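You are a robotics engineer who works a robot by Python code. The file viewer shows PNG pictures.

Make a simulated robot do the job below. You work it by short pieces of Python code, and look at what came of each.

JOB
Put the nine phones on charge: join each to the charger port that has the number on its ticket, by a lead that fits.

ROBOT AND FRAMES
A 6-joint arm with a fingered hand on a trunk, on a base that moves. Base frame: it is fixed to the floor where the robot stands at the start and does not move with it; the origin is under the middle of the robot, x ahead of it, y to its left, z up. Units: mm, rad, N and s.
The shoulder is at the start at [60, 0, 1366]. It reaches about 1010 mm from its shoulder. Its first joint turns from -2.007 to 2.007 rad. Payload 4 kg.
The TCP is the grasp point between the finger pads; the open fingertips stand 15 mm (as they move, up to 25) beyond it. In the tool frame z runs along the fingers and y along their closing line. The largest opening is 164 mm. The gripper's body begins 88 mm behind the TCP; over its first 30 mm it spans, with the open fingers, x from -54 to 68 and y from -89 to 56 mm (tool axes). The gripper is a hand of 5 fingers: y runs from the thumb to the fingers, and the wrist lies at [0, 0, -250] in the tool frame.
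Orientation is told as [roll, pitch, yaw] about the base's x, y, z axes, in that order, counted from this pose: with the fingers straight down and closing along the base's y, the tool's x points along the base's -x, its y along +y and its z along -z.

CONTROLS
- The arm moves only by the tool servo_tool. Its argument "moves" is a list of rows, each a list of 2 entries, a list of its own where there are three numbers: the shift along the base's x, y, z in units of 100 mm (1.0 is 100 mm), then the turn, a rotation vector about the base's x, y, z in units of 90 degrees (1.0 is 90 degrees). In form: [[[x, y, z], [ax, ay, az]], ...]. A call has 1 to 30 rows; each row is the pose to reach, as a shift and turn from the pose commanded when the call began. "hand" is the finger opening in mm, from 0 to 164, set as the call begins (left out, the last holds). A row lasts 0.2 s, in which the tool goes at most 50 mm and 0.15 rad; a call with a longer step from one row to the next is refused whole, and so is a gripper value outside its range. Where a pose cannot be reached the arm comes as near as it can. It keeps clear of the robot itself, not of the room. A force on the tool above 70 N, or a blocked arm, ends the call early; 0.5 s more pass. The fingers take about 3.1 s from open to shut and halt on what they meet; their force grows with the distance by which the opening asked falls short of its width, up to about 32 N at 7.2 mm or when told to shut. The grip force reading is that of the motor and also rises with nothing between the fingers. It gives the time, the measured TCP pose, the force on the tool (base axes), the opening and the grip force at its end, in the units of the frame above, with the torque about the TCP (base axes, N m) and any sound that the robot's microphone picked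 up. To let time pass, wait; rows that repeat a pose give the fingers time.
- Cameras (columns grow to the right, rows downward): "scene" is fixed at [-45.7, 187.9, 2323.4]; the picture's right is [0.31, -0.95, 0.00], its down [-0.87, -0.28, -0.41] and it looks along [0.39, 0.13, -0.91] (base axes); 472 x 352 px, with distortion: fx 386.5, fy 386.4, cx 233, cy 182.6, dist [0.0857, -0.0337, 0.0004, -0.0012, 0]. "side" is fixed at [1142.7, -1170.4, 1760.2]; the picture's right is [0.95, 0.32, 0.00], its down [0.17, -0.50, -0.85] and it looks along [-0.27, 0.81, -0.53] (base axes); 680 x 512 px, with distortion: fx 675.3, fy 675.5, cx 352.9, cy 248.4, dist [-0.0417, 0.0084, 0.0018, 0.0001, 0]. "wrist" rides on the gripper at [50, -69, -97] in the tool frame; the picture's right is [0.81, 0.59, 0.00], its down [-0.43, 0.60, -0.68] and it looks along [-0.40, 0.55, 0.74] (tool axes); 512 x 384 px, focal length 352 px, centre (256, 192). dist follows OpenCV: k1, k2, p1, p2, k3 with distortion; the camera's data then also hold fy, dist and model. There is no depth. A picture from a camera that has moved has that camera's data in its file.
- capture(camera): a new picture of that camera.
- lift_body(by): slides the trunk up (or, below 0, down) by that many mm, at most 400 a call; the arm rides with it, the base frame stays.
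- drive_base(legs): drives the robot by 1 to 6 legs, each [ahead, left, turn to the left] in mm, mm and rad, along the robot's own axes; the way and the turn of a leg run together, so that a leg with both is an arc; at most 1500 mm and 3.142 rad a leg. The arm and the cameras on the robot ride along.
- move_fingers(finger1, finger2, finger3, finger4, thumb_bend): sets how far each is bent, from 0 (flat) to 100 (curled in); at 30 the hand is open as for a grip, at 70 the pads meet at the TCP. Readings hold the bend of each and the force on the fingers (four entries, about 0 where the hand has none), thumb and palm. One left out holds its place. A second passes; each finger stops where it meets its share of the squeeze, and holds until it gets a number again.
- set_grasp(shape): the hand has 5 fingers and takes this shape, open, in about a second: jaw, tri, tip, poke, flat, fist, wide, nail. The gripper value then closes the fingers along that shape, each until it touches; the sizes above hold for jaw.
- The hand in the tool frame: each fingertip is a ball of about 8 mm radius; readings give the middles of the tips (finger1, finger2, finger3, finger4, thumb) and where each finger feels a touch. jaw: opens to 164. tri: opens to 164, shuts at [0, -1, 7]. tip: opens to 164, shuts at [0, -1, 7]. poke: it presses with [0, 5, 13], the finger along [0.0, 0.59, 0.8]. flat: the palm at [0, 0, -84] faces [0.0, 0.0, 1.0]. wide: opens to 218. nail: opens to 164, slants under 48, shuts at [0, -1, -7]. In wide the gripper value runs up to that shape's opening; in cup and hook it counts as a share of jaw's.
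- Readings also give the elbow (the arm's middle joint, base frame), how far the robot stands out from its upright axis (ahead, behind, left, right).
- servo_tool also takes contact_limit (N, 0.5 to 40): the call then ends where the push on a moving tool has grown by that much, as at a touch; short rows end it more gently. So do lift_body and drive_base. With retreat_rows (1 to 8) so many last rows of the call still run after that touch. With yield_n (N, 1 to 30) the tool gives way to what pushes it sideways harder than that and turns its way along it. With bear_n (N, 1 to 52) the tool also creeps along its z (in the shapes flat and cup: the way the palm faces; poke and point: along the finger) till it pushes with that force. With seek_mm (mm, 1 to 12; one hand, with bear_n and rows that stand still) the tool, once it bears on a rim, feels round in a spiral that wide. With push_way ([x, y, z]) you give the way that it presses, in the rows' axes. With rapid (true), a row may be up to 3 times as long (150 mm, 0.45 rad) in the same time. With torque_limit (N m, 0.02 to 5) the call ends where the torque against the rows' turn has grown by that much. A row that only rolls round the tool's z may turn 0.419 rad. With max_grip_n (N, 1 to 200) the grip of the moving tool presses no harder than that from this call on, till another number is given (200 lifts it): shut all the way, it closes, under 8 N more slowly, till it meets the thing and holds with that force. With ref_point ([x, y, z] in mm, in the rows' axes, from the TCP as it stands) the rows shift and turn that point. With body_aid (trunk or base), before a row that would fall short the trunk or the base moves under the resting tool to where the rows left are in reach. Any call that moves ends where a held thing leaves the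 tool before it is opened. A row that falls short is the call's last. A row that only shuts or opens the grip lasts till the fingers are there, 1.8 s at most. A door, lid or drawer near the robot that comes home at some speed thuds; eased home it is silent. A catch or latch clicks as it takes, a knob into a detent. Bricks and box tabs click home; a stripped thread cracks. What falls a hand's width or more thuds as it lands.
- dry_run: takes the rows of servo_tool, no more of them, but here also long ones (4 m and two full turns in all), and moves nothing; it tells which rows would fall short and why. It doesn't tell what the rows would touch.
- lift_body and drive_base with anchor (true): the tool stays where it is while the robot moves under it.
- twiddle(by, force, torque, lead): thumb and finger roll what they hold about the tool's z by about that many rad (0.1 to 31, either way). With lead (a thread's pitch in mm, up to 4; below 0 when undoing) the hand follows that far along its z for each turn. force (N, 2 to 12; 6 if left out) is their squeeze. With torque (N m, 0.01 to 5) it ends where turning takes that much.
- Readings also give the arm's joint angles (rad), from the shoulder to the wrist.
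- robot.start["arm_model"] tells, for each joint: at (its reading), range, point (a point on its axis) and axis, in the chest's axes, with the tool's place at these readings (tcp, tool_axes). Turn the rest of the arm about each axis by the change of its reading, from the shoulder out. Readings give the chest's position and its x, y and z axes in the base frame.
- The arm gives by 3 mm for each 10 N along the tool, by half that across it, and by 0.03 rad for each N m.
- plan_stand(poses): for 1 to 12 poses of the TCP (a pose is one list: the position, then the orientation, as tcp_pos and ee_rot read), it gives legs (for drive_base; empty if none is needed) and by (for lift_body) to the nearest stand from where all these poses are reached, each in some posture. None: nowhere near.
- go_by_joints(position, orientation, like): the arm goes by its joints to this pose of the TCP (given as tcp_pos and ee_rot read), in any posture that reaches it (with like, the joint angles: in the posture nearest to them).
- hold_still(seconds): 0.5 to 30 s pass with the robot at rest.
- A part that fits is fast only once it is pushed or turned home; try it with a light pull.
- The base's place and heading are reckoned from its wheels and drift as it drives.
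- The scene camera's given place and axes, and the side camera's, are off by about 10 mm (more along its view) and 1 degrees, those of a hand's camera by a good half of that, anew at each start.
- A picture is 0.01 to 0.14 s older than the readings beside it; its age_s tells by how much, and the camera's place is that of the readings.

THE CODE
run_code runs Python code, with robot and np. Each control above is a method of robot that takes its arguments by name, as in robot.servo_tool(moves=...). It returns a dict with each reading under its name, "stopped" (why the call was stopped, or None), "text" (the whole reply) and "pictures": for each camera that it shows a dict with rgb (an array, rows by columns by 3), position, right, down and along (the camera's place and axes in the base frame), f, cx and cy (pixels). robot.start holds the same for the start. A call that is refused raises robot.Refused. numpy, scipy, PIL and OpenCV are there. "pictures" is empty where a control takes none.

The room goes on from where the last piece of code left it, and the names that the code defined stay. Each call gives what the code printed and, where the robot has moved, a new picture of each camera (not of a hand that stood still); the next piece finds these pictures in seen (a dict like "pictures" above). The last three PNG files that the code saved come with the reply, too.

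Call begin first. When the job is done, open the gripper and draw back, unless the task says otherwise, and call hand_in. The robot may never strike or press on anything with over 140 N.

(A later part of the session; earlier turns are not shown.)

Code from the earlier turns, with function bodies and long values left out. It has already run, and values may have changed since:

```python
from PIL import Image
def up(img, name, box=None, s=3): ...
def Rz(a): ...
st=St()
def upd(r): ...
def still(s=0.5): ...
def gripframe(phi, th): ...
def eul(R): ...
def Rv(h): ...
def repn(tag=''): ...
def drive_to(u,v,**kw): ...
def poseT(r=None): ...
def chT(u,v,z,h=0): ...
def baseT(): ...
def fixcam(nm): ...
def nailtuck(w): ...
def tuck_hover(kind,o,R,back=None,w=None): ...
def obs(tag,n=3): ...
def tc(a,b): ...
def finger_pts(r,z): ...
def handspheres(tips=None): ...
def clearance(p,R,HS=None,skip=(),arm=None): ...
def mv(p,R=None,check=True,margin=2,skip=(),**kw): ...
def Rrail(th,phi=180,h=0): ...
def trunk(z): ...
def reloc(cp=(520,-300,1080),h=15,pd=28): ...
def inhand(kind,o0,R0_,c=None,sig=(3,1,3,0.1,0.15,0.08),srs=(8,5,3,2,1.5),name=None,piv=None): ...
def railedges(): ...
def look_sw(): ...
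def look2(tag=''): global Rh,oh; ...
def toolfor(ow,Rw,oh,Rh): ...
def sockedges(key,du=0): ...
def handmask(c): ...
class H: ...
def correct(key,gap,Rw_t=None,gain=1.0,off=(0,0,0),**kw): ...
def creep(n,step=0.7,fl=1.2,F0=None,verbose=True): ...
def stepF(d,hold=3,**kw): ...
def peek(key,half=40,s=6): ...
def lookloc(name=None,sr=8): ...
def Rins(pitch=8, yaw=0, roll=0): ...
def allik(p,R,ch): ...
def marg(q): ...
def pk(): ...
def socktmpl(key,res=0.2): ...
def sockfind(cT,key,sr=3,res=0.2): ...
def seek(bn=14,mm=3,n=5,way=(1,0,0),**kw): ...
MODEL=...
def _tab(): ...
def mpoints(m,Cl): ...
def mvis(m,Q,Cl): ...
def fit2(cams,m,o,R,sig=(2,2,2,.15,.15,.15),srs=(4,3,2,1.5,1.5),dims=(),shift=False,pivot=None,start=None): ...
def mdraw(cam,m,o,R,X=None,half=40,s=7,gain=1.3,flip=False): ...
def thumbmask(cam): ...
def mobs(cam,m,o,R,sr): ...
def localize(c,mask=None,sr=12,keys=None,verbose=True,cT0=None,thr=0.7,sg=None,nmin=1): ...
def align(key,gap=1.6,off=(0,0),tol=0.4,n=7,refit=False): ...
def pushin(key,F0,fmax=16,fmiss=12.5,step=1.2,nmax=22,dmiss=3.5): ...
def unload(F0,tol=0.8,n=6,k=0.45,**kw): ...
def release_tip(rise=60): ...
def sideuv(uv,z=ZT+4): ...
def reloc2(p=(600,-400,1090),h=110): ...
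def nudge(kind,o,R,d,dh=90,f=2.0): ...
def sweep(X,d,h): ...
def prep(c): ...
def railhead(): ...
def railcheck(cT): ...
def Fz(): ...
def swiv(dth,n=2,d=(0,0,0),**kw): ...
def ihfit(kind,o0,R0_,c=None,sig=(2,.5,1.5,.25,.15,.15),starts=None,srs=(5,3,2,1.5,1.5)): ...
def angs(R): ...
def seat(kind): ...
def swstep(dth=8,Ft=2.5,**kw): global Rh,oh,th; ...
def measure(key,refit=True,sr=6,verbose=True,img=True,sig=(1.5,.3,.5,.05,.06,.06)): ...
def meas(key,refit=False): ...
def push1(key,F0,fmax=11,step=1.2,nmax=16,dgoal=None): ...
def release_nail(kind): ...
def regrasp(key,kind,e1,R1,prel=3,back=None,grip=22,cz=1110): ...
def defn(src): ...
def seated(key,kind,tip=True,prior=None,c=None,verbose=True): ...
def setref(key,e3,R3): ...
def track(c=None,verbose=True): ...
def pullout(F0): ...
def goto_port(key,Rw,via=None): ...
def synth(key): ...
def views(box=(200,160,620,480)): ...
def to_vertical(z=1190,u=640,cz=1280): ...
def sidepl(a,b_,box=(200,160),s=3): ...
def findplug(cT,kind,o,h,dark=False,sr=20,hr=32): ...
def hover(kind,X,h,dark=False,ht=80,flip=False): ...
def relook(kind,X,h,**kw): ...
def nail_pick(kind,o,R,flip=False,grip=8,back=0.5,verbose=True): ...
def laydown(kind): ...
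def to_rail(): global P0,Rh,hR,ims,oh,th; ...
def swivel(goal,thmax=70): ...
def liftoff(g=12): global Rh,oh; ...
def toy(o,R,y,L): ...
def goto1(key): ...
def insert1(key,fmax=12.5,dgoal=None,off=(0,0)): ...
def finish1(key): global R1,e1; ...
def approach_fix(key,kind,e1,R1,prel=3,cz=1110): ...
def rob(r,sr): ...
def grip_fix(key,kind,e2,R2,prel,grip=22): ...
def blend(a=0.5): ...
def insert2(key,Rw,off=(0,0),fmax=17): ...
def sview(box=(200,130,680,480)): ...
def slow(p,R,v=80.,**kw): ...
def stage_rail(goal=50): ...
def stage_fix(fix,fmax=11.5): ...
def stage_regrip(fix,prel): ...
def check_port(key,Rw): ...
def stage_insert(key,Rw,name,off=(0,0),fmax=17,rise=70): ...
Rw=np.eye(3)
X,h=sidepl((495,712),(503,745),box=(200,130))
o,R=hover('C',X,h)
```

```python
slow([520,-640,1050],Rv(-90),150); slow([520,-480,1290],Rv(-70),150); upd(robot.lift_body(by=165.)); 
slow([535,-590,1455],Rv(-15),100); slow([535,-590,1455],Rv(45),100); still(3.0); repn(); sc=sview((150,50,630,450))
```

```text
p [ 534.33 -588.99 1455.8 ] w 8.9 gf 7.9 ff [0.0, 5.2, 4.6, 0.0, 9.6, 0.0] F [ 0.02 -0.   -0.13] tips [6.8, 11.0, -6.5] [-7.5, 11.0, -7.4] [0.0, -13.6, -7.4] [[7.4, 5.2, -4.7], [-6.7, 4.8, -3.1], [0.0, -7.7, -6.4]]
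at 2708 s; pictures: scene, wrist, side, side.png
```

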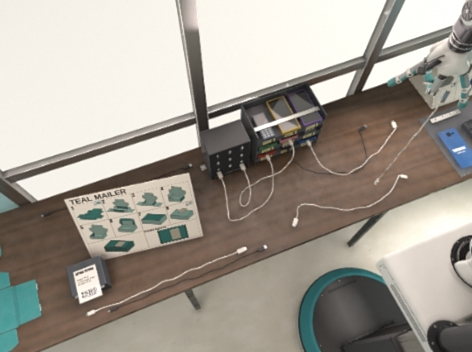

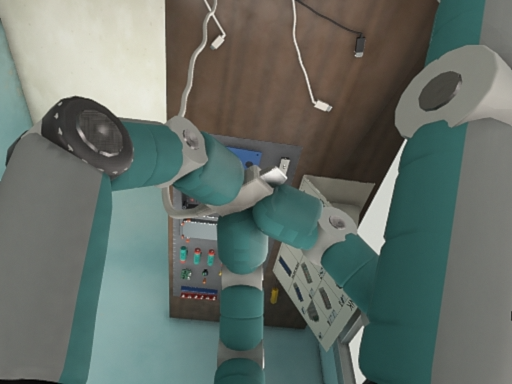

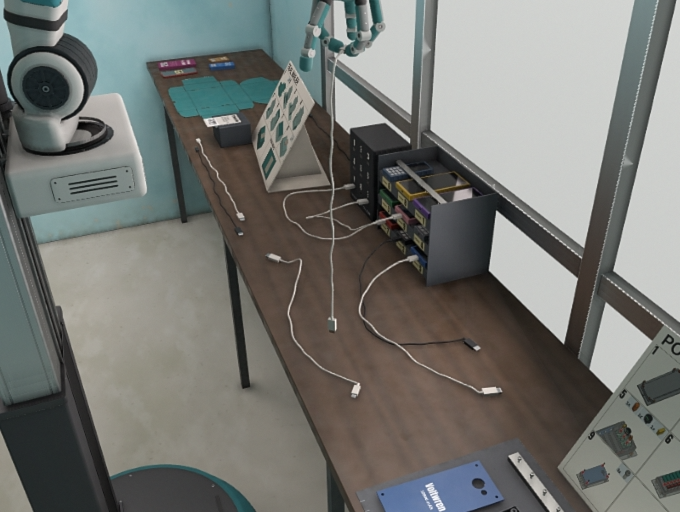

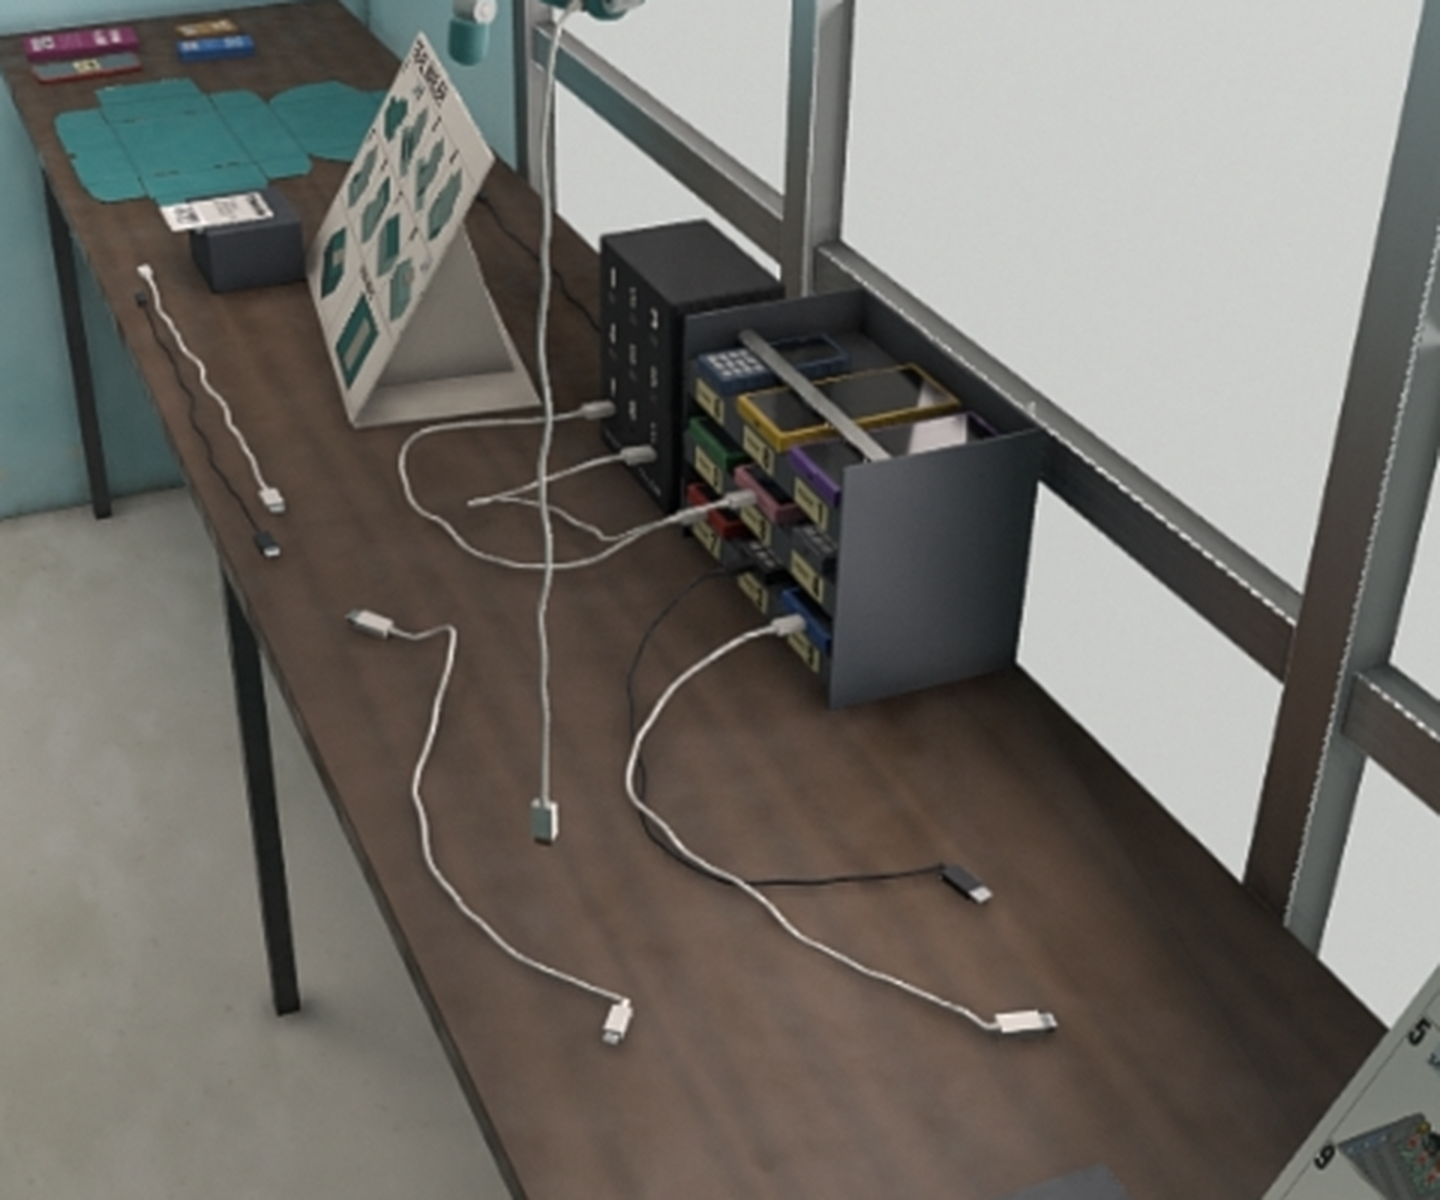

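```python
slow([533,-595,1412],Rv(45),50); slow([560,-555,1370],Rv(50),70); slow([600,-470,1250],Rv(60),110); trunk(1280); slow([600,-440,1120],Rv(70),110); still(0.5)
m=MODEL['C']; oh,Rh,info=ihfit('C',[m['L']/2+.5,-1.0,-m['h']/2+.5],gripframe(0,0),sig=(3,.5,2,.4,.1,.1),srs=(6,4,3,2,1.5),starts=[np.zeros(6),[0,0,0,.5,0,0],[0,0,0,-.5,0,0],[0,0,2,.8,0,0],[0,0,2,-.8,0,0]]); print(oh.round(1),angs(Rh),info['score']); Image.fromarray(H.im).save('ih.png'); repn(); sc=sview()
```

```text
[12.9 -0.4 -1.2] th 5 yaw -3 roll 23 20.5
 p [ 601.51 -437.66 1120.5 ] w 8.9 gf 8.3 ff [0.0, 5.3, 5.6, 0.0, 9.3, 0.0] F [-0.03 -0.02  0.18] tips [6.8, 11.0, -7.1] [-7.6, 11.2, -6.9] [0.0, -13.6, -7.4] [[5.8, 5.8, -5.5], [-6.5, 6.2, -4.0], [0.4, -6.9, -6.2]]
at 2720 s; pictures: scene, wrist, side, ih.png, side.png
```

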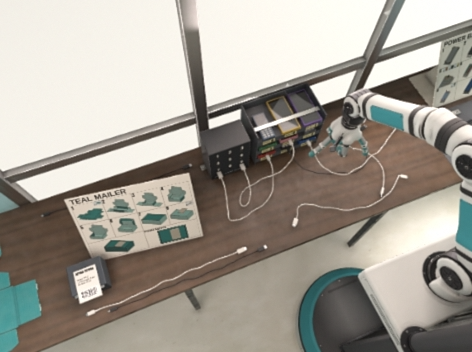

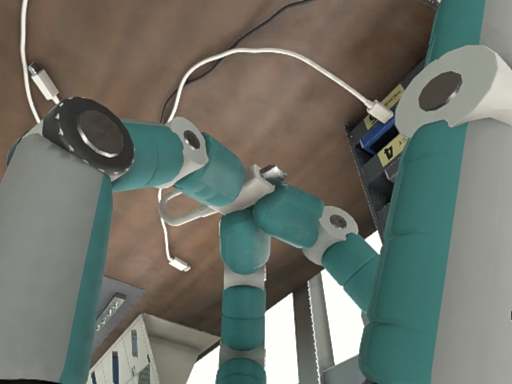

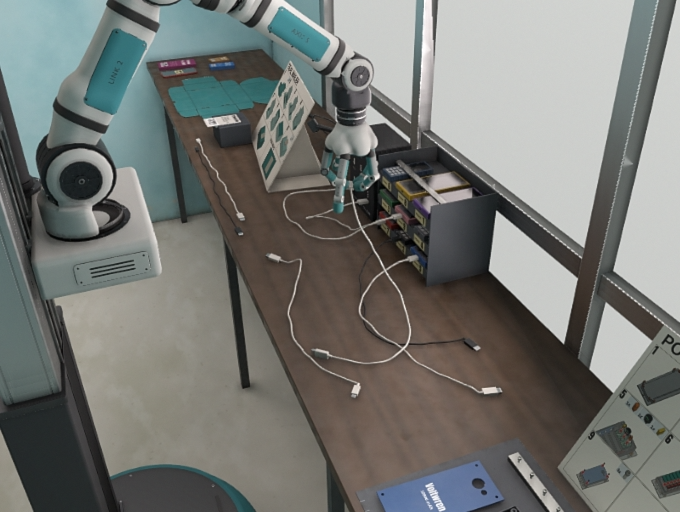

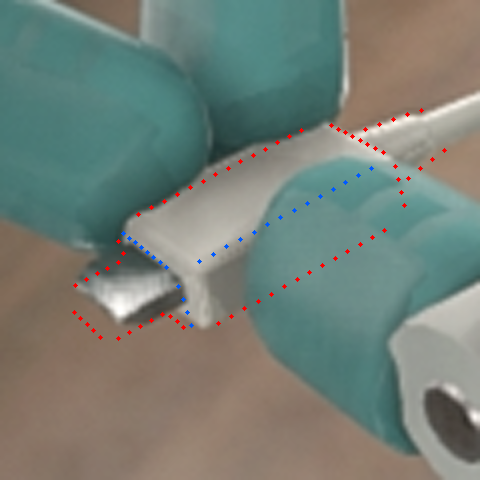

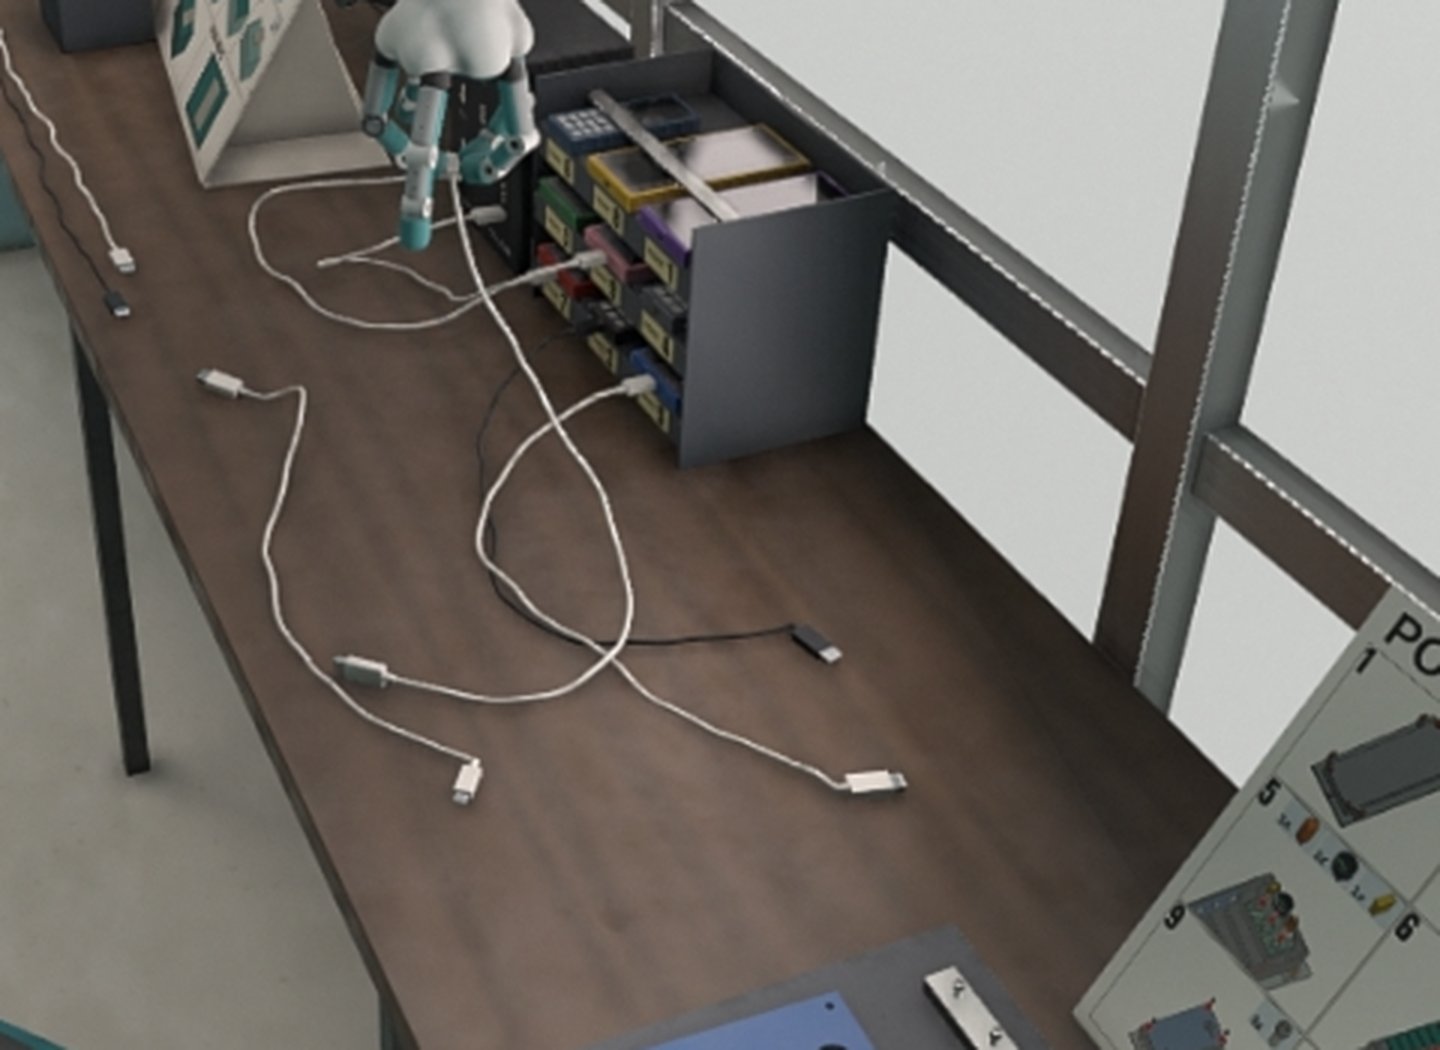

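```python
slow([560,-330,980],Rv(90),130); slow([550,-300,890],Rv(90),100); laydown('C')
o,R=hover('C',[550,-300],90); Image.fromarray(H.im).save('ih.png'); sc=sview()
```

```text
laid at 11.6
plug [ 542.7 -287.9  854.9] 105.7 93 0.58 52.2
at 2736 s; pictures: scene, wrist, side, ih.png, side.png
```

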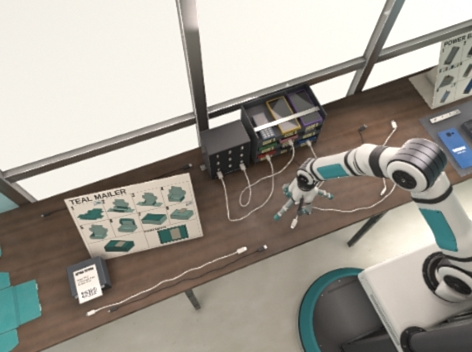

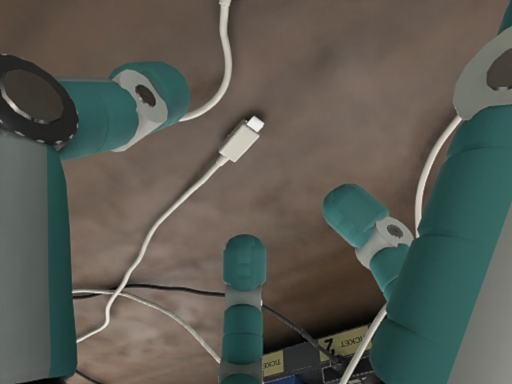

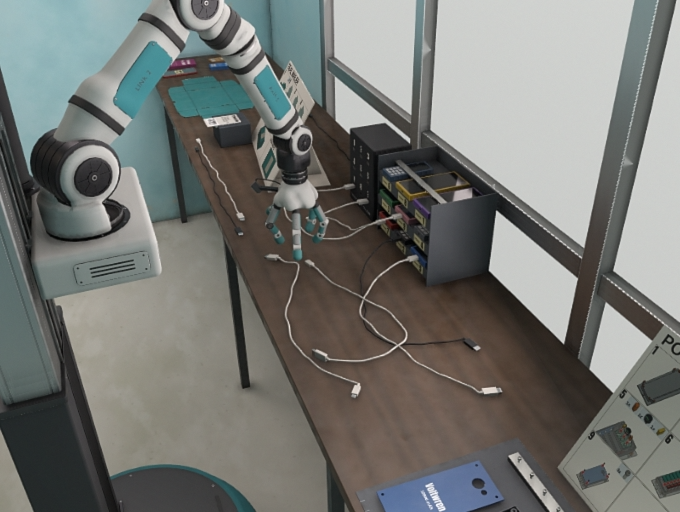

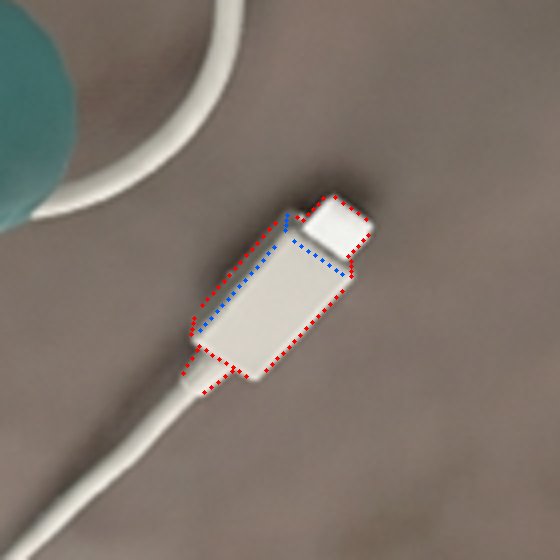

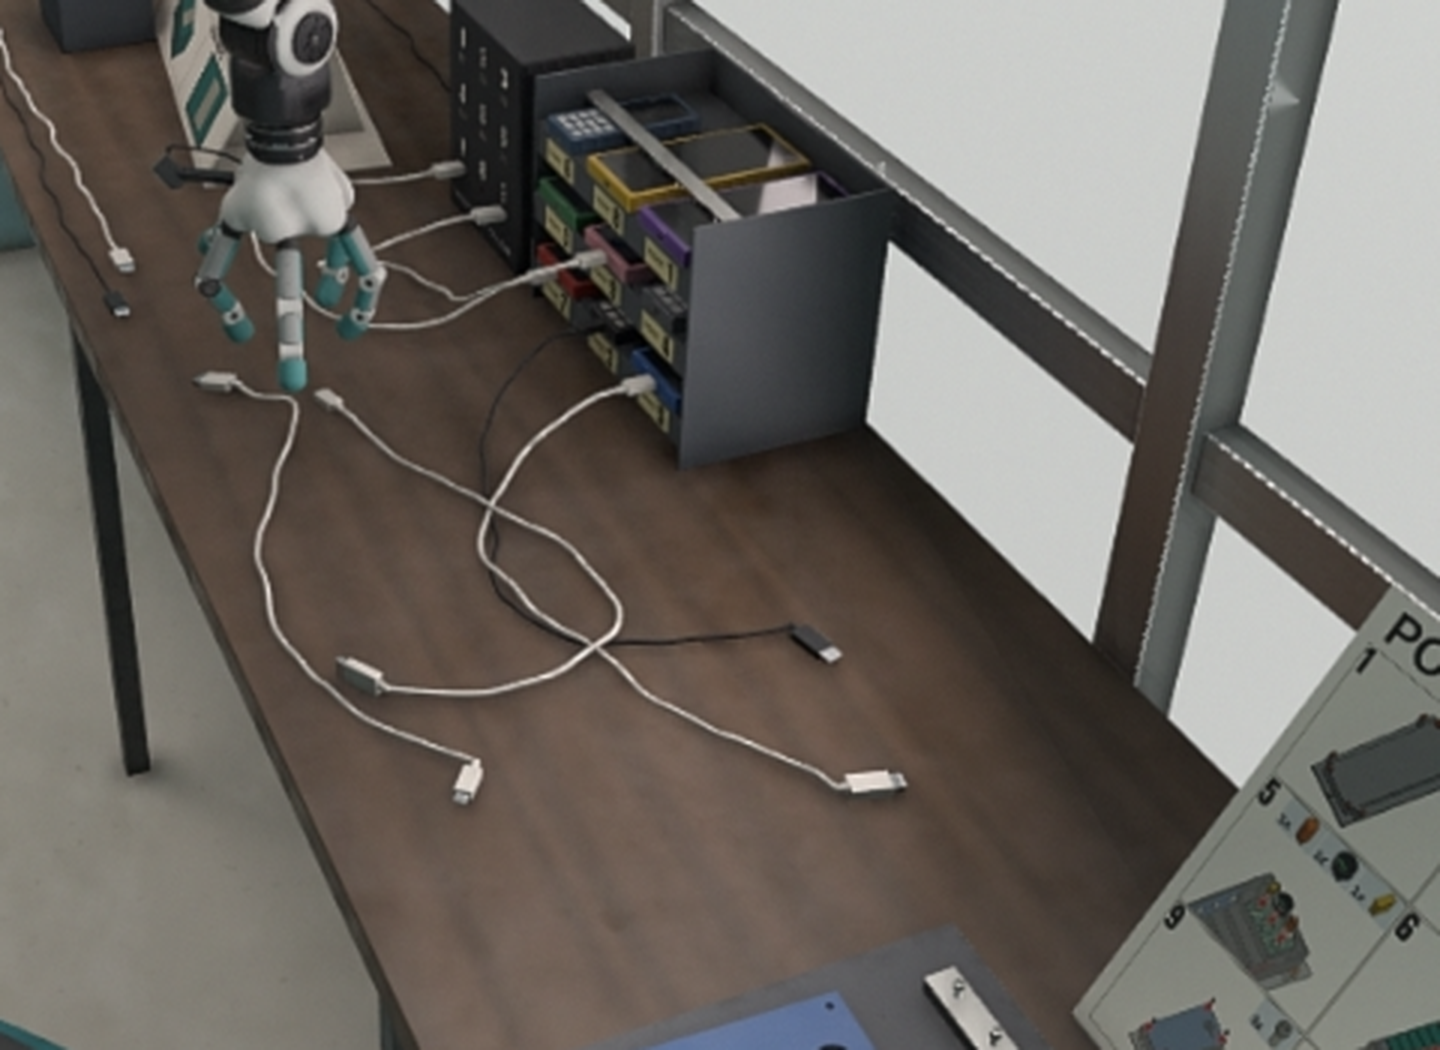

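```python
def goodpick(kind,o,R,**kw):
    ok=nail_pick(kind,o,R,**kw); m=MODEL[kind]
    oh,Rh,info=ihfit(kind,[m['L']/2+.5,-1.0,-m['h']/2+.5],gripframe(0,0),sig=(3,.5,2,.4,.1,.1),srs=(6,4,3,2,1.5),starts=[np.zeros(6),[0,0,2,.4,0,0],[0,0,2,-.4,0,0],[-3,0,0,0,0,0],[3,0,0,0,0,0]])
    print('  in hand',oh.round(1),angs(Rh),info['score']); Image.fromarray(H.im).save('ih.png'); roll=np.degrees(np.arctan2(Rh[2,1],Rh[2,2]))
    return ok and poseT()[0][2]<877 and abs(oh[0]-m['L']/2)<3.5
ok=goodpick('C',o,R); print(ok)
if ok: slow([570,-380,1050],Rv(100),150); stage_rail(50)
```

```text
picked p [ 544.62 -298.49  876.6 ] w 10.2 gf 8.2 ff [0.0, 4.2, 5.0, 0.1, 8.0, 0.0] F [-0.21 -0.15  0.03] tips [7.6, 11.2, -6.6] [-6.7, 10.4, -6.2] [-0.1, -13.0, -8.4] [[5.7, 6.1, -4.4], [-6.3, 5.6, -7.5], [-0.4, -7.9, -6.6]] 
  in hand [11.8 -0.1 -3.1] th 7 yaw -2 roll 7 25.8
True
short 4.7 0.013
  loc ['t1', 'td9', 'td2', 'tt1', 's1'] rms 0.05 d [0.21 1.12 0.25] [ 0.04 -0.04 -0.43]
over rail [11.6 -1.1 -4.3] th 2 yaw 1 roll -0 25.1
seated p [ 784.34 -493.97 1064.82] w 10.4 gf 3.8 ff [0.1, 3.7, 4.0, 0.1, 6.1, 0.0] F [-0.81 -0.43  4.27] tips [6.4, 11.5, -6.8] [-6.5, 11.0, -7.8] [-0.1, -14.1, -7.3] [[6.2, 6.3, -6.8], [-5.9, 5.2, -8.7], [-0.3, -7.1, -7.2]] 
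   [12.3 -0.9 -6.3] th -1 yaw 0 roll -1 24.8
8 | th 7 yaw -1 roll 4 cen [-0.3 -0.2 -5.2] sc 22.9 w 10.6 ff [0.0, 3.0, 3.9, 0.1, 5.8] F [ 0.7 -0.2  2.9] b 20.0
16 | th 13 yaw -0 roll 3 cen [-0.6  0.1 -5.4] sc 29.7 w 10.9 ff [0.0, 3.0, 4.1, 0.0, 5.8] F [ 0.6 -0.6  3. ] b 20.0
24 | th 18 yaw -1 roll 3 cen [-0.5  0.2 -6.2] sc 31.5 w 10.8 ff [0.0, 3.4, 4.1, 0.0, 5.6] F [ 0.6 -0.5  3.5] b 20.0
32 | th 22 yaw -1 roll 3 cen [-0.4  0.4 -6.6] sc 30.3 w 11.3 ff [0.1, 3.7, 4.4, 0.0, 5.5] F [ 0.2 -0.6  3.2] b 20.0
40 | th 26 yaw -1 roll -5 cen [-0.2  0.2 -6.8] sc 30.7 w 11.3 ff [0.1, 4.4, 4.2, 0.0, 6.1] F [-0.8  0.4  2.1] b 20.0
48 | th 33 yaw 1 roll -9 cen [ 1.2  0.1 -7.6] sc 36.0 w 11.0 ff [0.0, 4.2, 4.4, 0.1, 4.8] F [ 0.5 -1.   2.6] b 20.0
56 | th 42 yaw -0 roll -9 cen [ 1.6  0.2 -8.1] sc 32.8 w 10.9 ff [0.0, 3.1, 2.2, 0.1, 4.1] F [-0.3  0.   0.7] b 17.0
64 | th 50 yaw 1 roll -13 cen [ 3.  -0.  -8.6] sc 38.5 w 10.2 ff [0.1, 3.2, 1.0, 0.0, 2.8] F [0.2 0.2 0.9] b 16.0
off p [ 741.26 -493.44 1081.92] w 9.7 gf 9.0 ff [0.1, 7.4, 2.9, 0.0, 6.3, 0.0] F [-0.35 -0.39  0.06] tips [7.1, 11.3, -7.3] [-6.4, 8.9, -8.1] [0.9, -12.3, -7.8] [[4.8, 6.3, -6.6], [-0.1, 7.5, -10.5], [2.0, -5.8, -8.2]] 
   [10.4 -0.4 -0.1] th 54 yaw 4 roll -16 37.3
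at 2779 s; pictures: scene, wrist, side, ih.png
```

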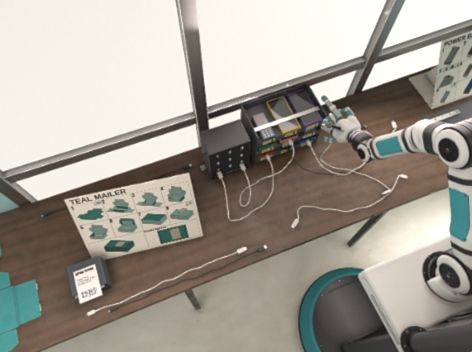

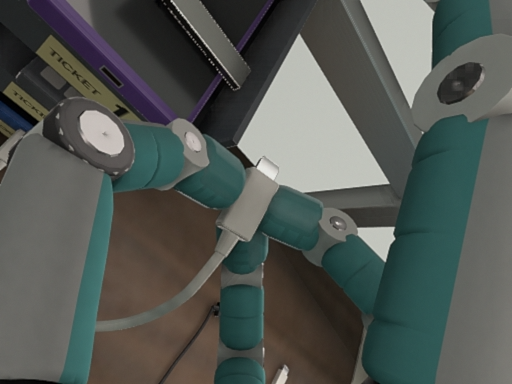

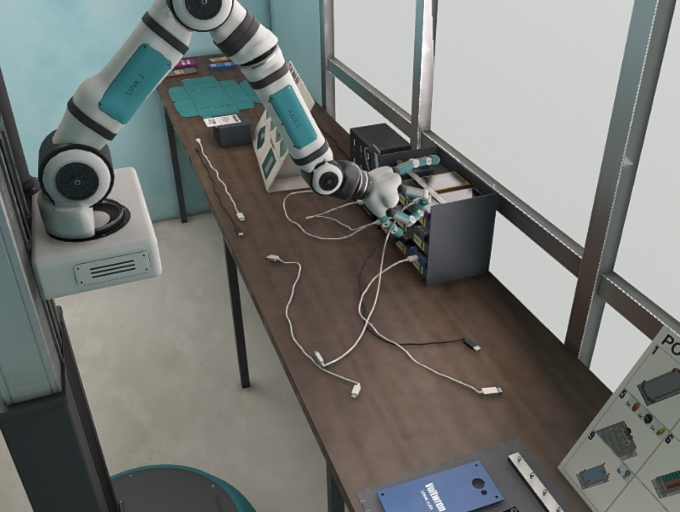

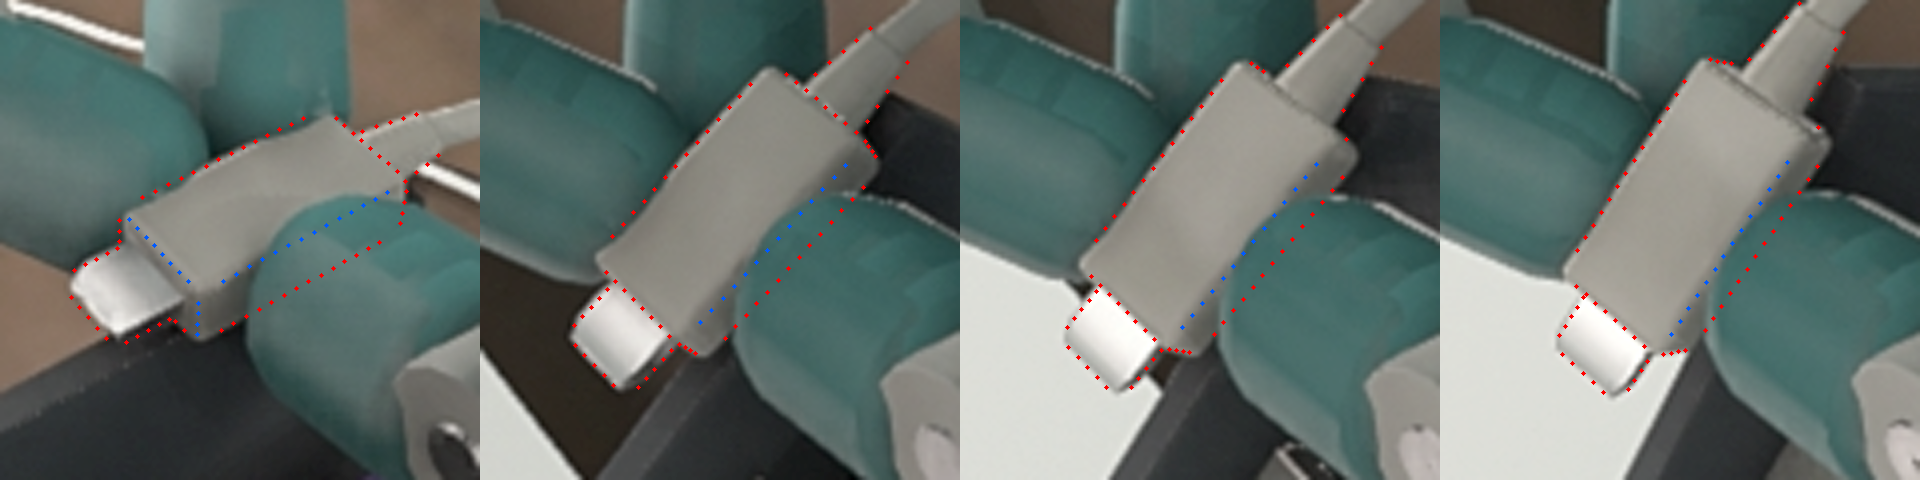

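```python
ok=stage_fix('t1')
if ok:
    finish1('t1'); stage_regrip('t1',3); Rw=Rz(np.radians(0.5))
    if check_port('t3',Rw): goto_port('t3',Rw); Image.fromarray(H.im).save('s.png')
```

```text
clear (1.8, 'rack', 'finger2.2')
  loc ['td1', 'td9', 'tt1', 's1'] rms 0.35 d [ 1.5   2.68 -1.44] [-0.06  0.02  0.1 ]
  ih [10.69 -0.25 -0.27] th 53 yaw 4 roll -14 65 28.4
  tip-socket [-16.39   1.49   3.64] eul [ 1.36 -1.51  0.75]
  loc ['t1', 'td9', 's1'] rms 0.09 d [ 0.12  1.82 -0.91] [-0.03  0.05  0.04]
  ih [10.62 -0.2   0.09] th 53 yaw 4 roll -15 65 31.0
  tip-socket [-6.16  0.57 -0.9 ] eul [-0.67 -0.3   0.12]
   align [[-2.3, -0.1, -0.0]]
  F0 [0.2 0.1 0.1] [-1.6  0.3  0.8]
   push -1.8,0.5,-0.0|-1,-0,2|-0.7,-0.0,-0.3  -0.6,0.4,0.4|-1,-1,1|-0.3,0.1,-0.6  0.2,-0.0,0.4|-1,-0,1|-1.6,-0.4,-0.3  1.1,-0.4,-0.4|-2,-0,-0|-2.1,0.3,0.4  1.6,-0.6,-0.3|-2,1,-1|-3.4,0.5,0.3  1.4,-0.8,-0.0|-2,0,-1|-3.7,1.0,0.4  1.5,-1.1,0.5|-2,-0,-2|-5.6,0.2,-0.1  1.6,-1.0,0.6|-2,0,-1|-6.5,0.2,-0.8  2.9,-0.7,-0.7|-2,-0,-1|-8.2,0.6,-0.3
   push 2.9,-0.7,-0.7|-2,-0,-1|-9.0,1.0,-0.3  3.3,-0.7,-0.4|-1,-0,-2|-10.3,0.5,-0.6  3.5,-0.6,-0.5|-1,-0,-2|-12.7,0.7,0.2
 p [ 759.27 -438.36 1025.12] w 10.2 gf 11.5 ff [0.0, 13.9, 3.3, 0.0, 12.9, 0.1] F [-12.5    0.82   0.34] tips [6.2, 10.9, -8.0] [-5.6, 6.7, -10.1] [0.1, -10.9, -9.3] [[4.8, 6.0, -8.0], [-0.8, 5.2, -13.1], [2.5, -5.0, -5.6]] 
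  pull test 2.1
  seated t1 [-4.16  0.65 -0.28] [-3.1 -6.2 -1.6] 62 0.56 36.3 
  base [  10.37 -660.44    0.04] 
  seated t1 [-2.95  0.09  0.12] [-0.6  0.3 -3.4] 80 0.34 51.2 
  q [-0.49, 0.632, 0.0, 1.99, 0.555, -1.182, 2.883]
  seated t1 [-3.08  0.03  0.21] [-0.7  0.3 -3.3] 80 0.34 51.5 
  seated t1 [-3.38  0.18  0.21] [-1.4  0.2 -3.8] 57 0.47 35.7 
  grip err [-1.  -0.5 -0.2] F [0.1 0.5 0.2]
  gripped p [ 745.21 -438.28 1032.47] w 2.1 gf 22.0 ff [0.0, 15.9, 15.8, 0.0, 21.9, 0.0] F [0.19 0.37 0.48] tips [6.1, 7.1, 6.9] [-5.7, 8.3, 6.4] [-0.2, -9.6, 7.0] [[3.5, 3.5, 6.9], [-3.4, 4.3, 6.8], [-0.1, -5.0, 7.0]] 
  seated t1 [-3.16 -0.12  0.05] [-1.7 -0.1 -4.2] 41 0.52 20.1 
  inhand [ 0.55 -1.45 20.57] [3.6 2.4 0. ]
  pull [3.5, -0.6, 0.1]
  track d [-0.22 -0.08 -0.21] [-0.3  0.8  0.1] 22.9 ref 21.3
  tool [0.4 2.8 2.8] 0.0 [-0.75  0.96  0.    1.55  0.83 -1.06  2.69] (2.6, 'rack', 'finger1.2')
  q [-0.771, 0.899, 0.0, 1.644, 0.845, -1.089, 2.723] F [ 0.2  0.2 -0.3]
  loc ['td6', 'p3', 'td3', 'td7', 'tt6'] rms 0.07 d [ 0.26 -0.29  0.66] [-0.09 -0.01 -0.02]
  tip-socket [-17.78  -3.64   6.45] eul [0.33 0.3  0.57]
at 2863 s; pictures: scene, wrist, side, ih.png, s.png
```

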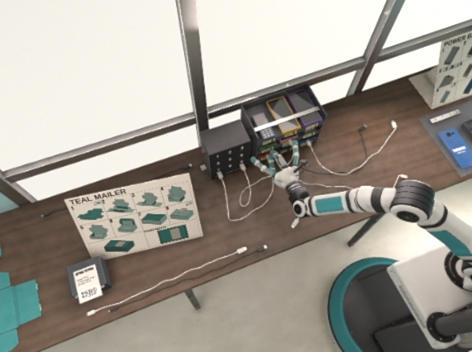

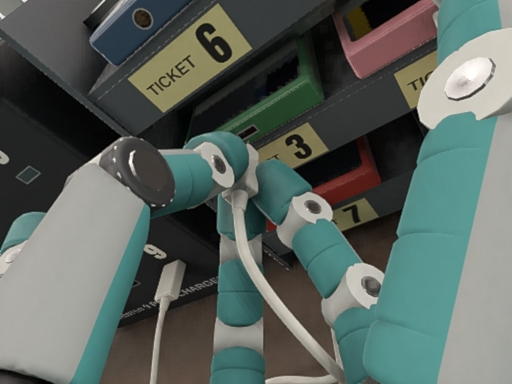

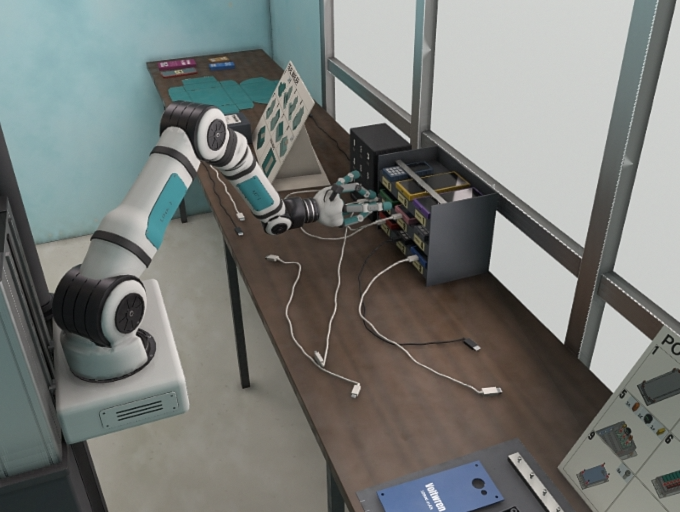

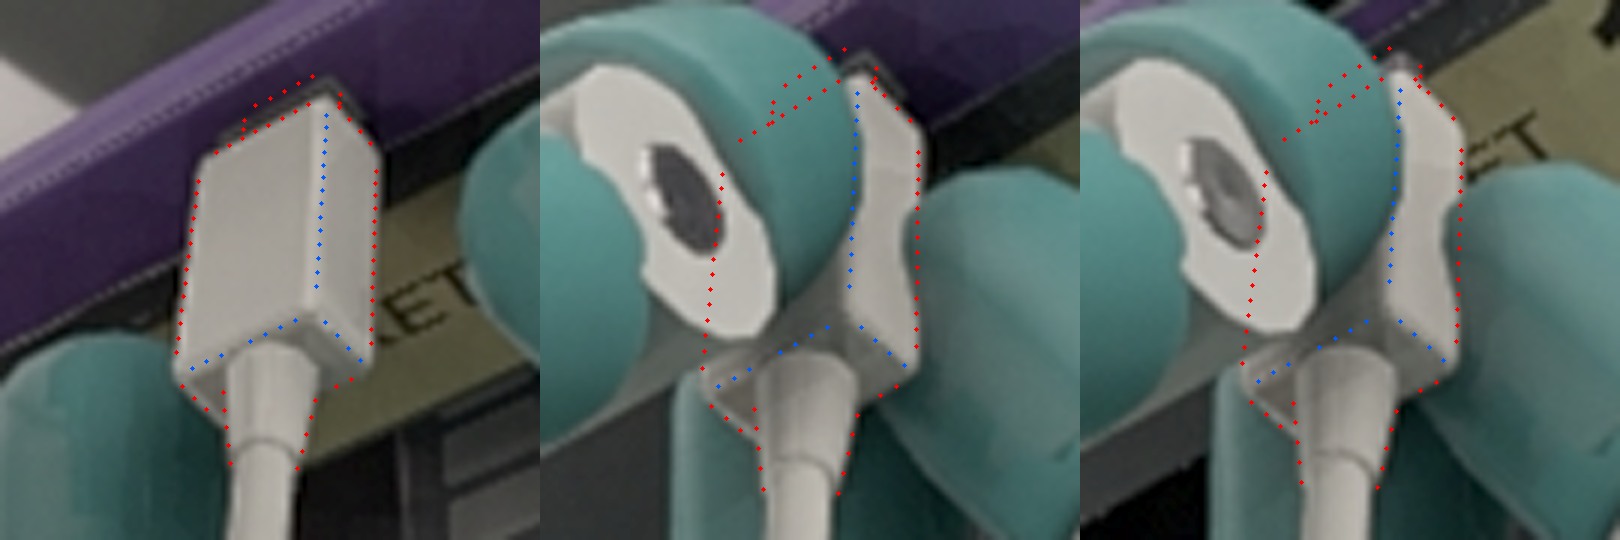

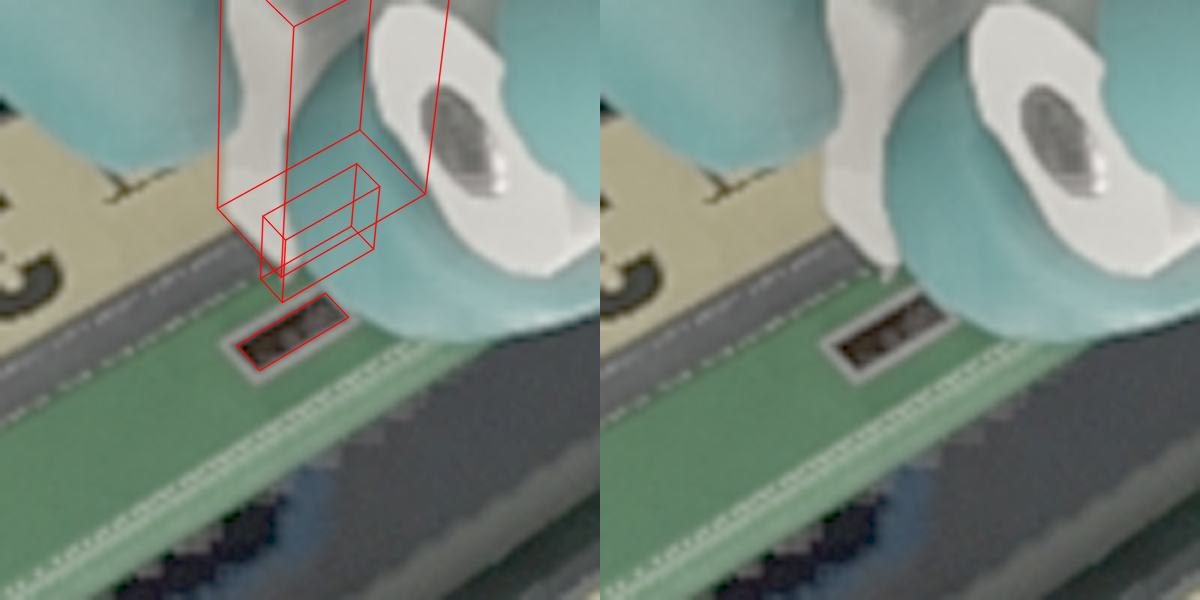

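```python
track(); Image.fromarray(H.tim).save('t.png'); Rw=np.eye(3)
print(stage_insert('t3',Rw,'L2')); sc=sview()
```

```text
track d [-0.12 -0.06  0.02] [-0.6 -0.1  0.1] 21.2 ref 21.3
   align [[-3.3, -0.0, 0.4], [-2.4, 0.2, -0.4]]
  F1 [ 0.1  0.3 -0.2] eul [ 0.  -0.2 -0.3] tool [0.7 3.5 2. ]
   push -0.8,-0.0,-0.8|-0.2,-0.6,0.6  0.6,0.6,-0.0|-1.6,-0.3,0.7  1.4,0.4,-0.2|-2.4,-0.5,1.2  2.2,0.3,-0.3|-3.8,-0.1,0.9  2.9,0.6,-0.1|-6.1,-0.5,0.8  3.6,0.4,-0.0|-7.1,0.2,0.6  5.0,0.5,-0.1|-9.5,-0.4,0.1  5.2,0.3,-0.1|-10.8,-0.3,0.1  5.9,0.6,0.1|-12.1,-0.8,0.3  8.9,0.1,-0.1|-9.6,-0.0,0.8  9.0,0.2,0.1|-10.7,0.2,0.1  9.2,0.4,0.1|-13.8,-0.8,0.4  9.5,0.4,0.1|-15.7,-1.9,-0.2  9.8,0.4,-0.1|-19.2,-0.9,0.3
  track d [-2.   -0.45  0.74] [-0.7 -2.9 -0.4] 18.9 ref 21.3
[0.89 0.32 0.01]
  seated t3 [ 0.93 -0.04  0.06] [ 0.4 -3.3 -1.3] 46 0.48 28.1 
True
at 2892 s; pictures: scene, wrist, side, t.png, ih.png, side.png
```

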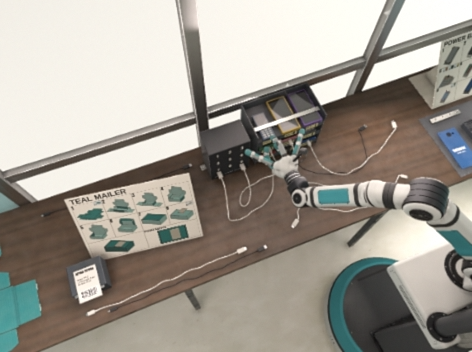

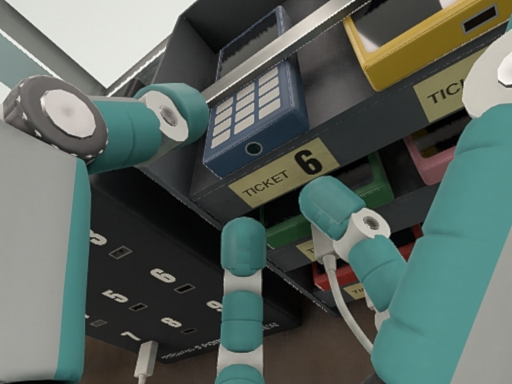

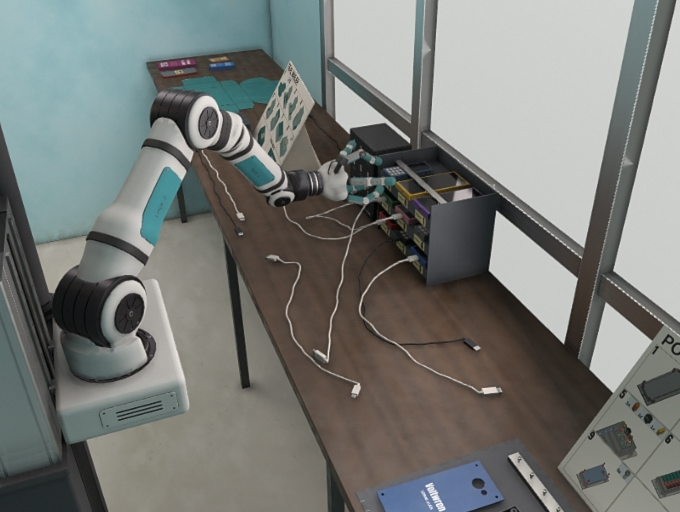

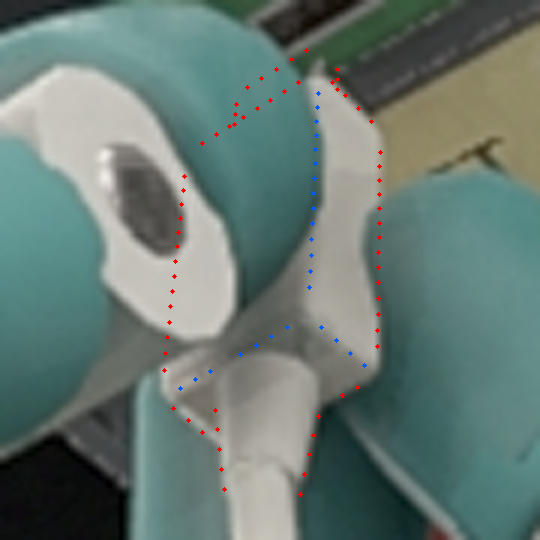

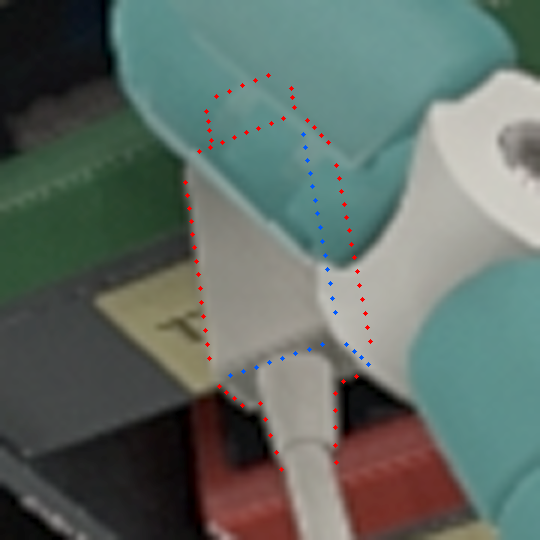

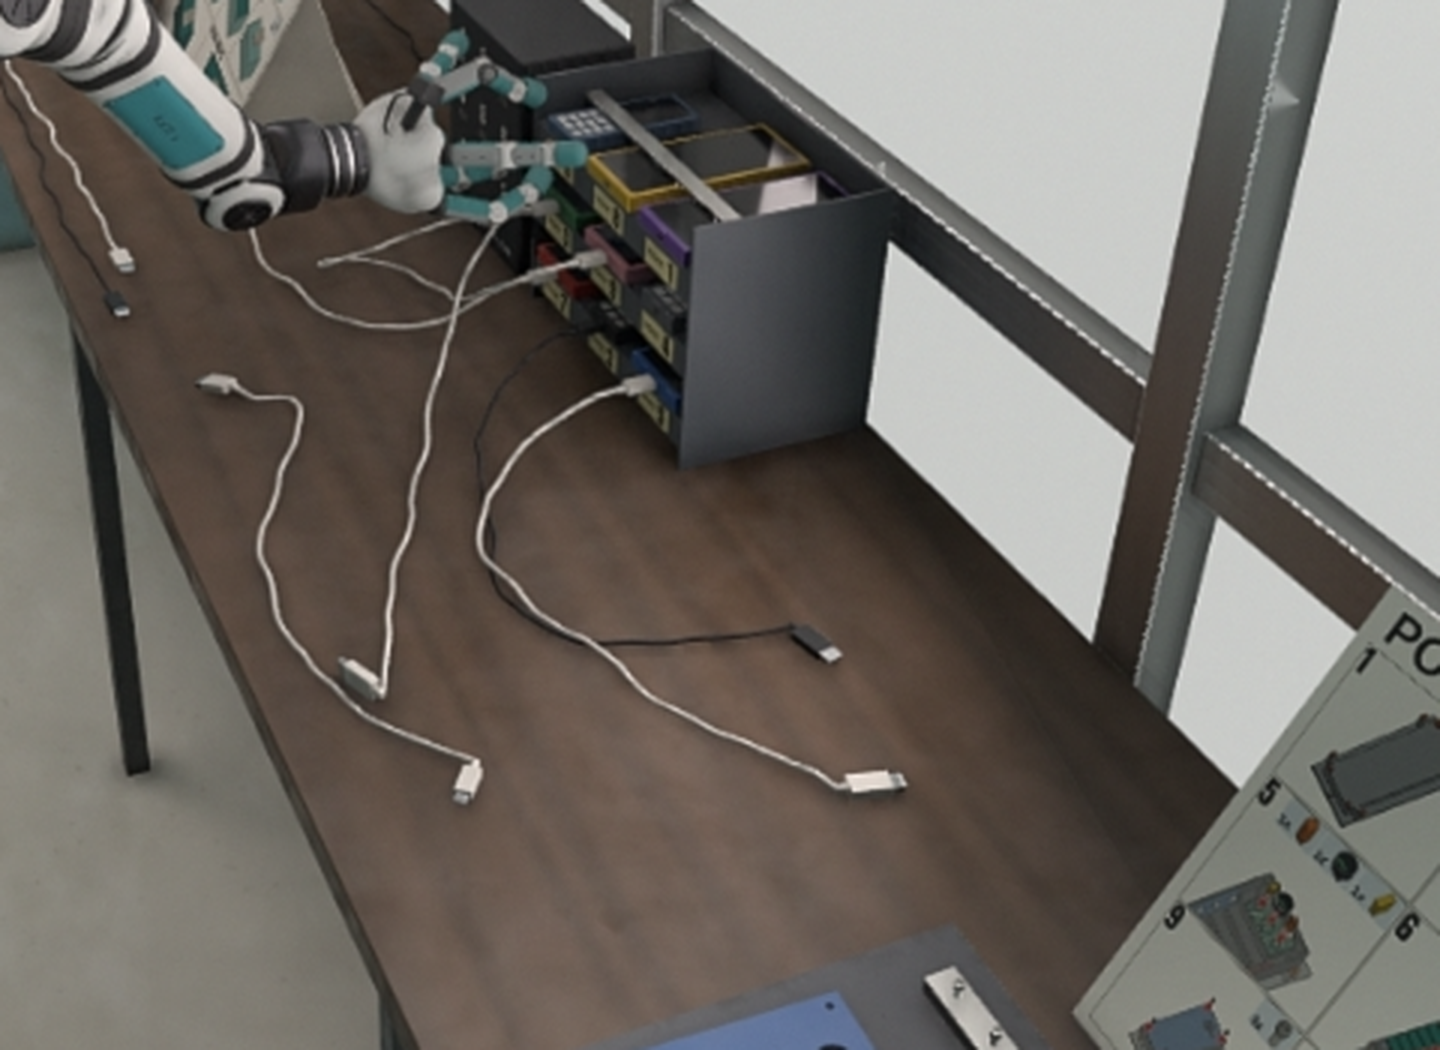

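```python
to_vertical(); mv([520,-660,1230],Rv(60))
print(st.r.get('stands out'), {k:v for k,v in st.r.items() if 'out' in k})
r=drive_to(10,0); print(baseT(),r['stopped']); r=drive_to(20,600); print(baseT(),r['stopped'])
s2=fixcam('scene'); up(s2['rgb'],'scene.png',box=(0,130,260,352),s=4)
```

```text
vertical [0.003, 0.464, 0.0, 1.623, 0.003, 1.045, 1.569]
[587.0, 330.0, 318.0, 308.0] {"joints allow a turn about the tool's z of": [2.443, -3.491], 'stands out': [587.0, 330.0, 318.0, 308.0]}
[ 13.56 -12.21   0.67] None
[ 20.74 602.25   0.27] None
at 2916 s; pictures: scene, wrist, side, scene.png
```

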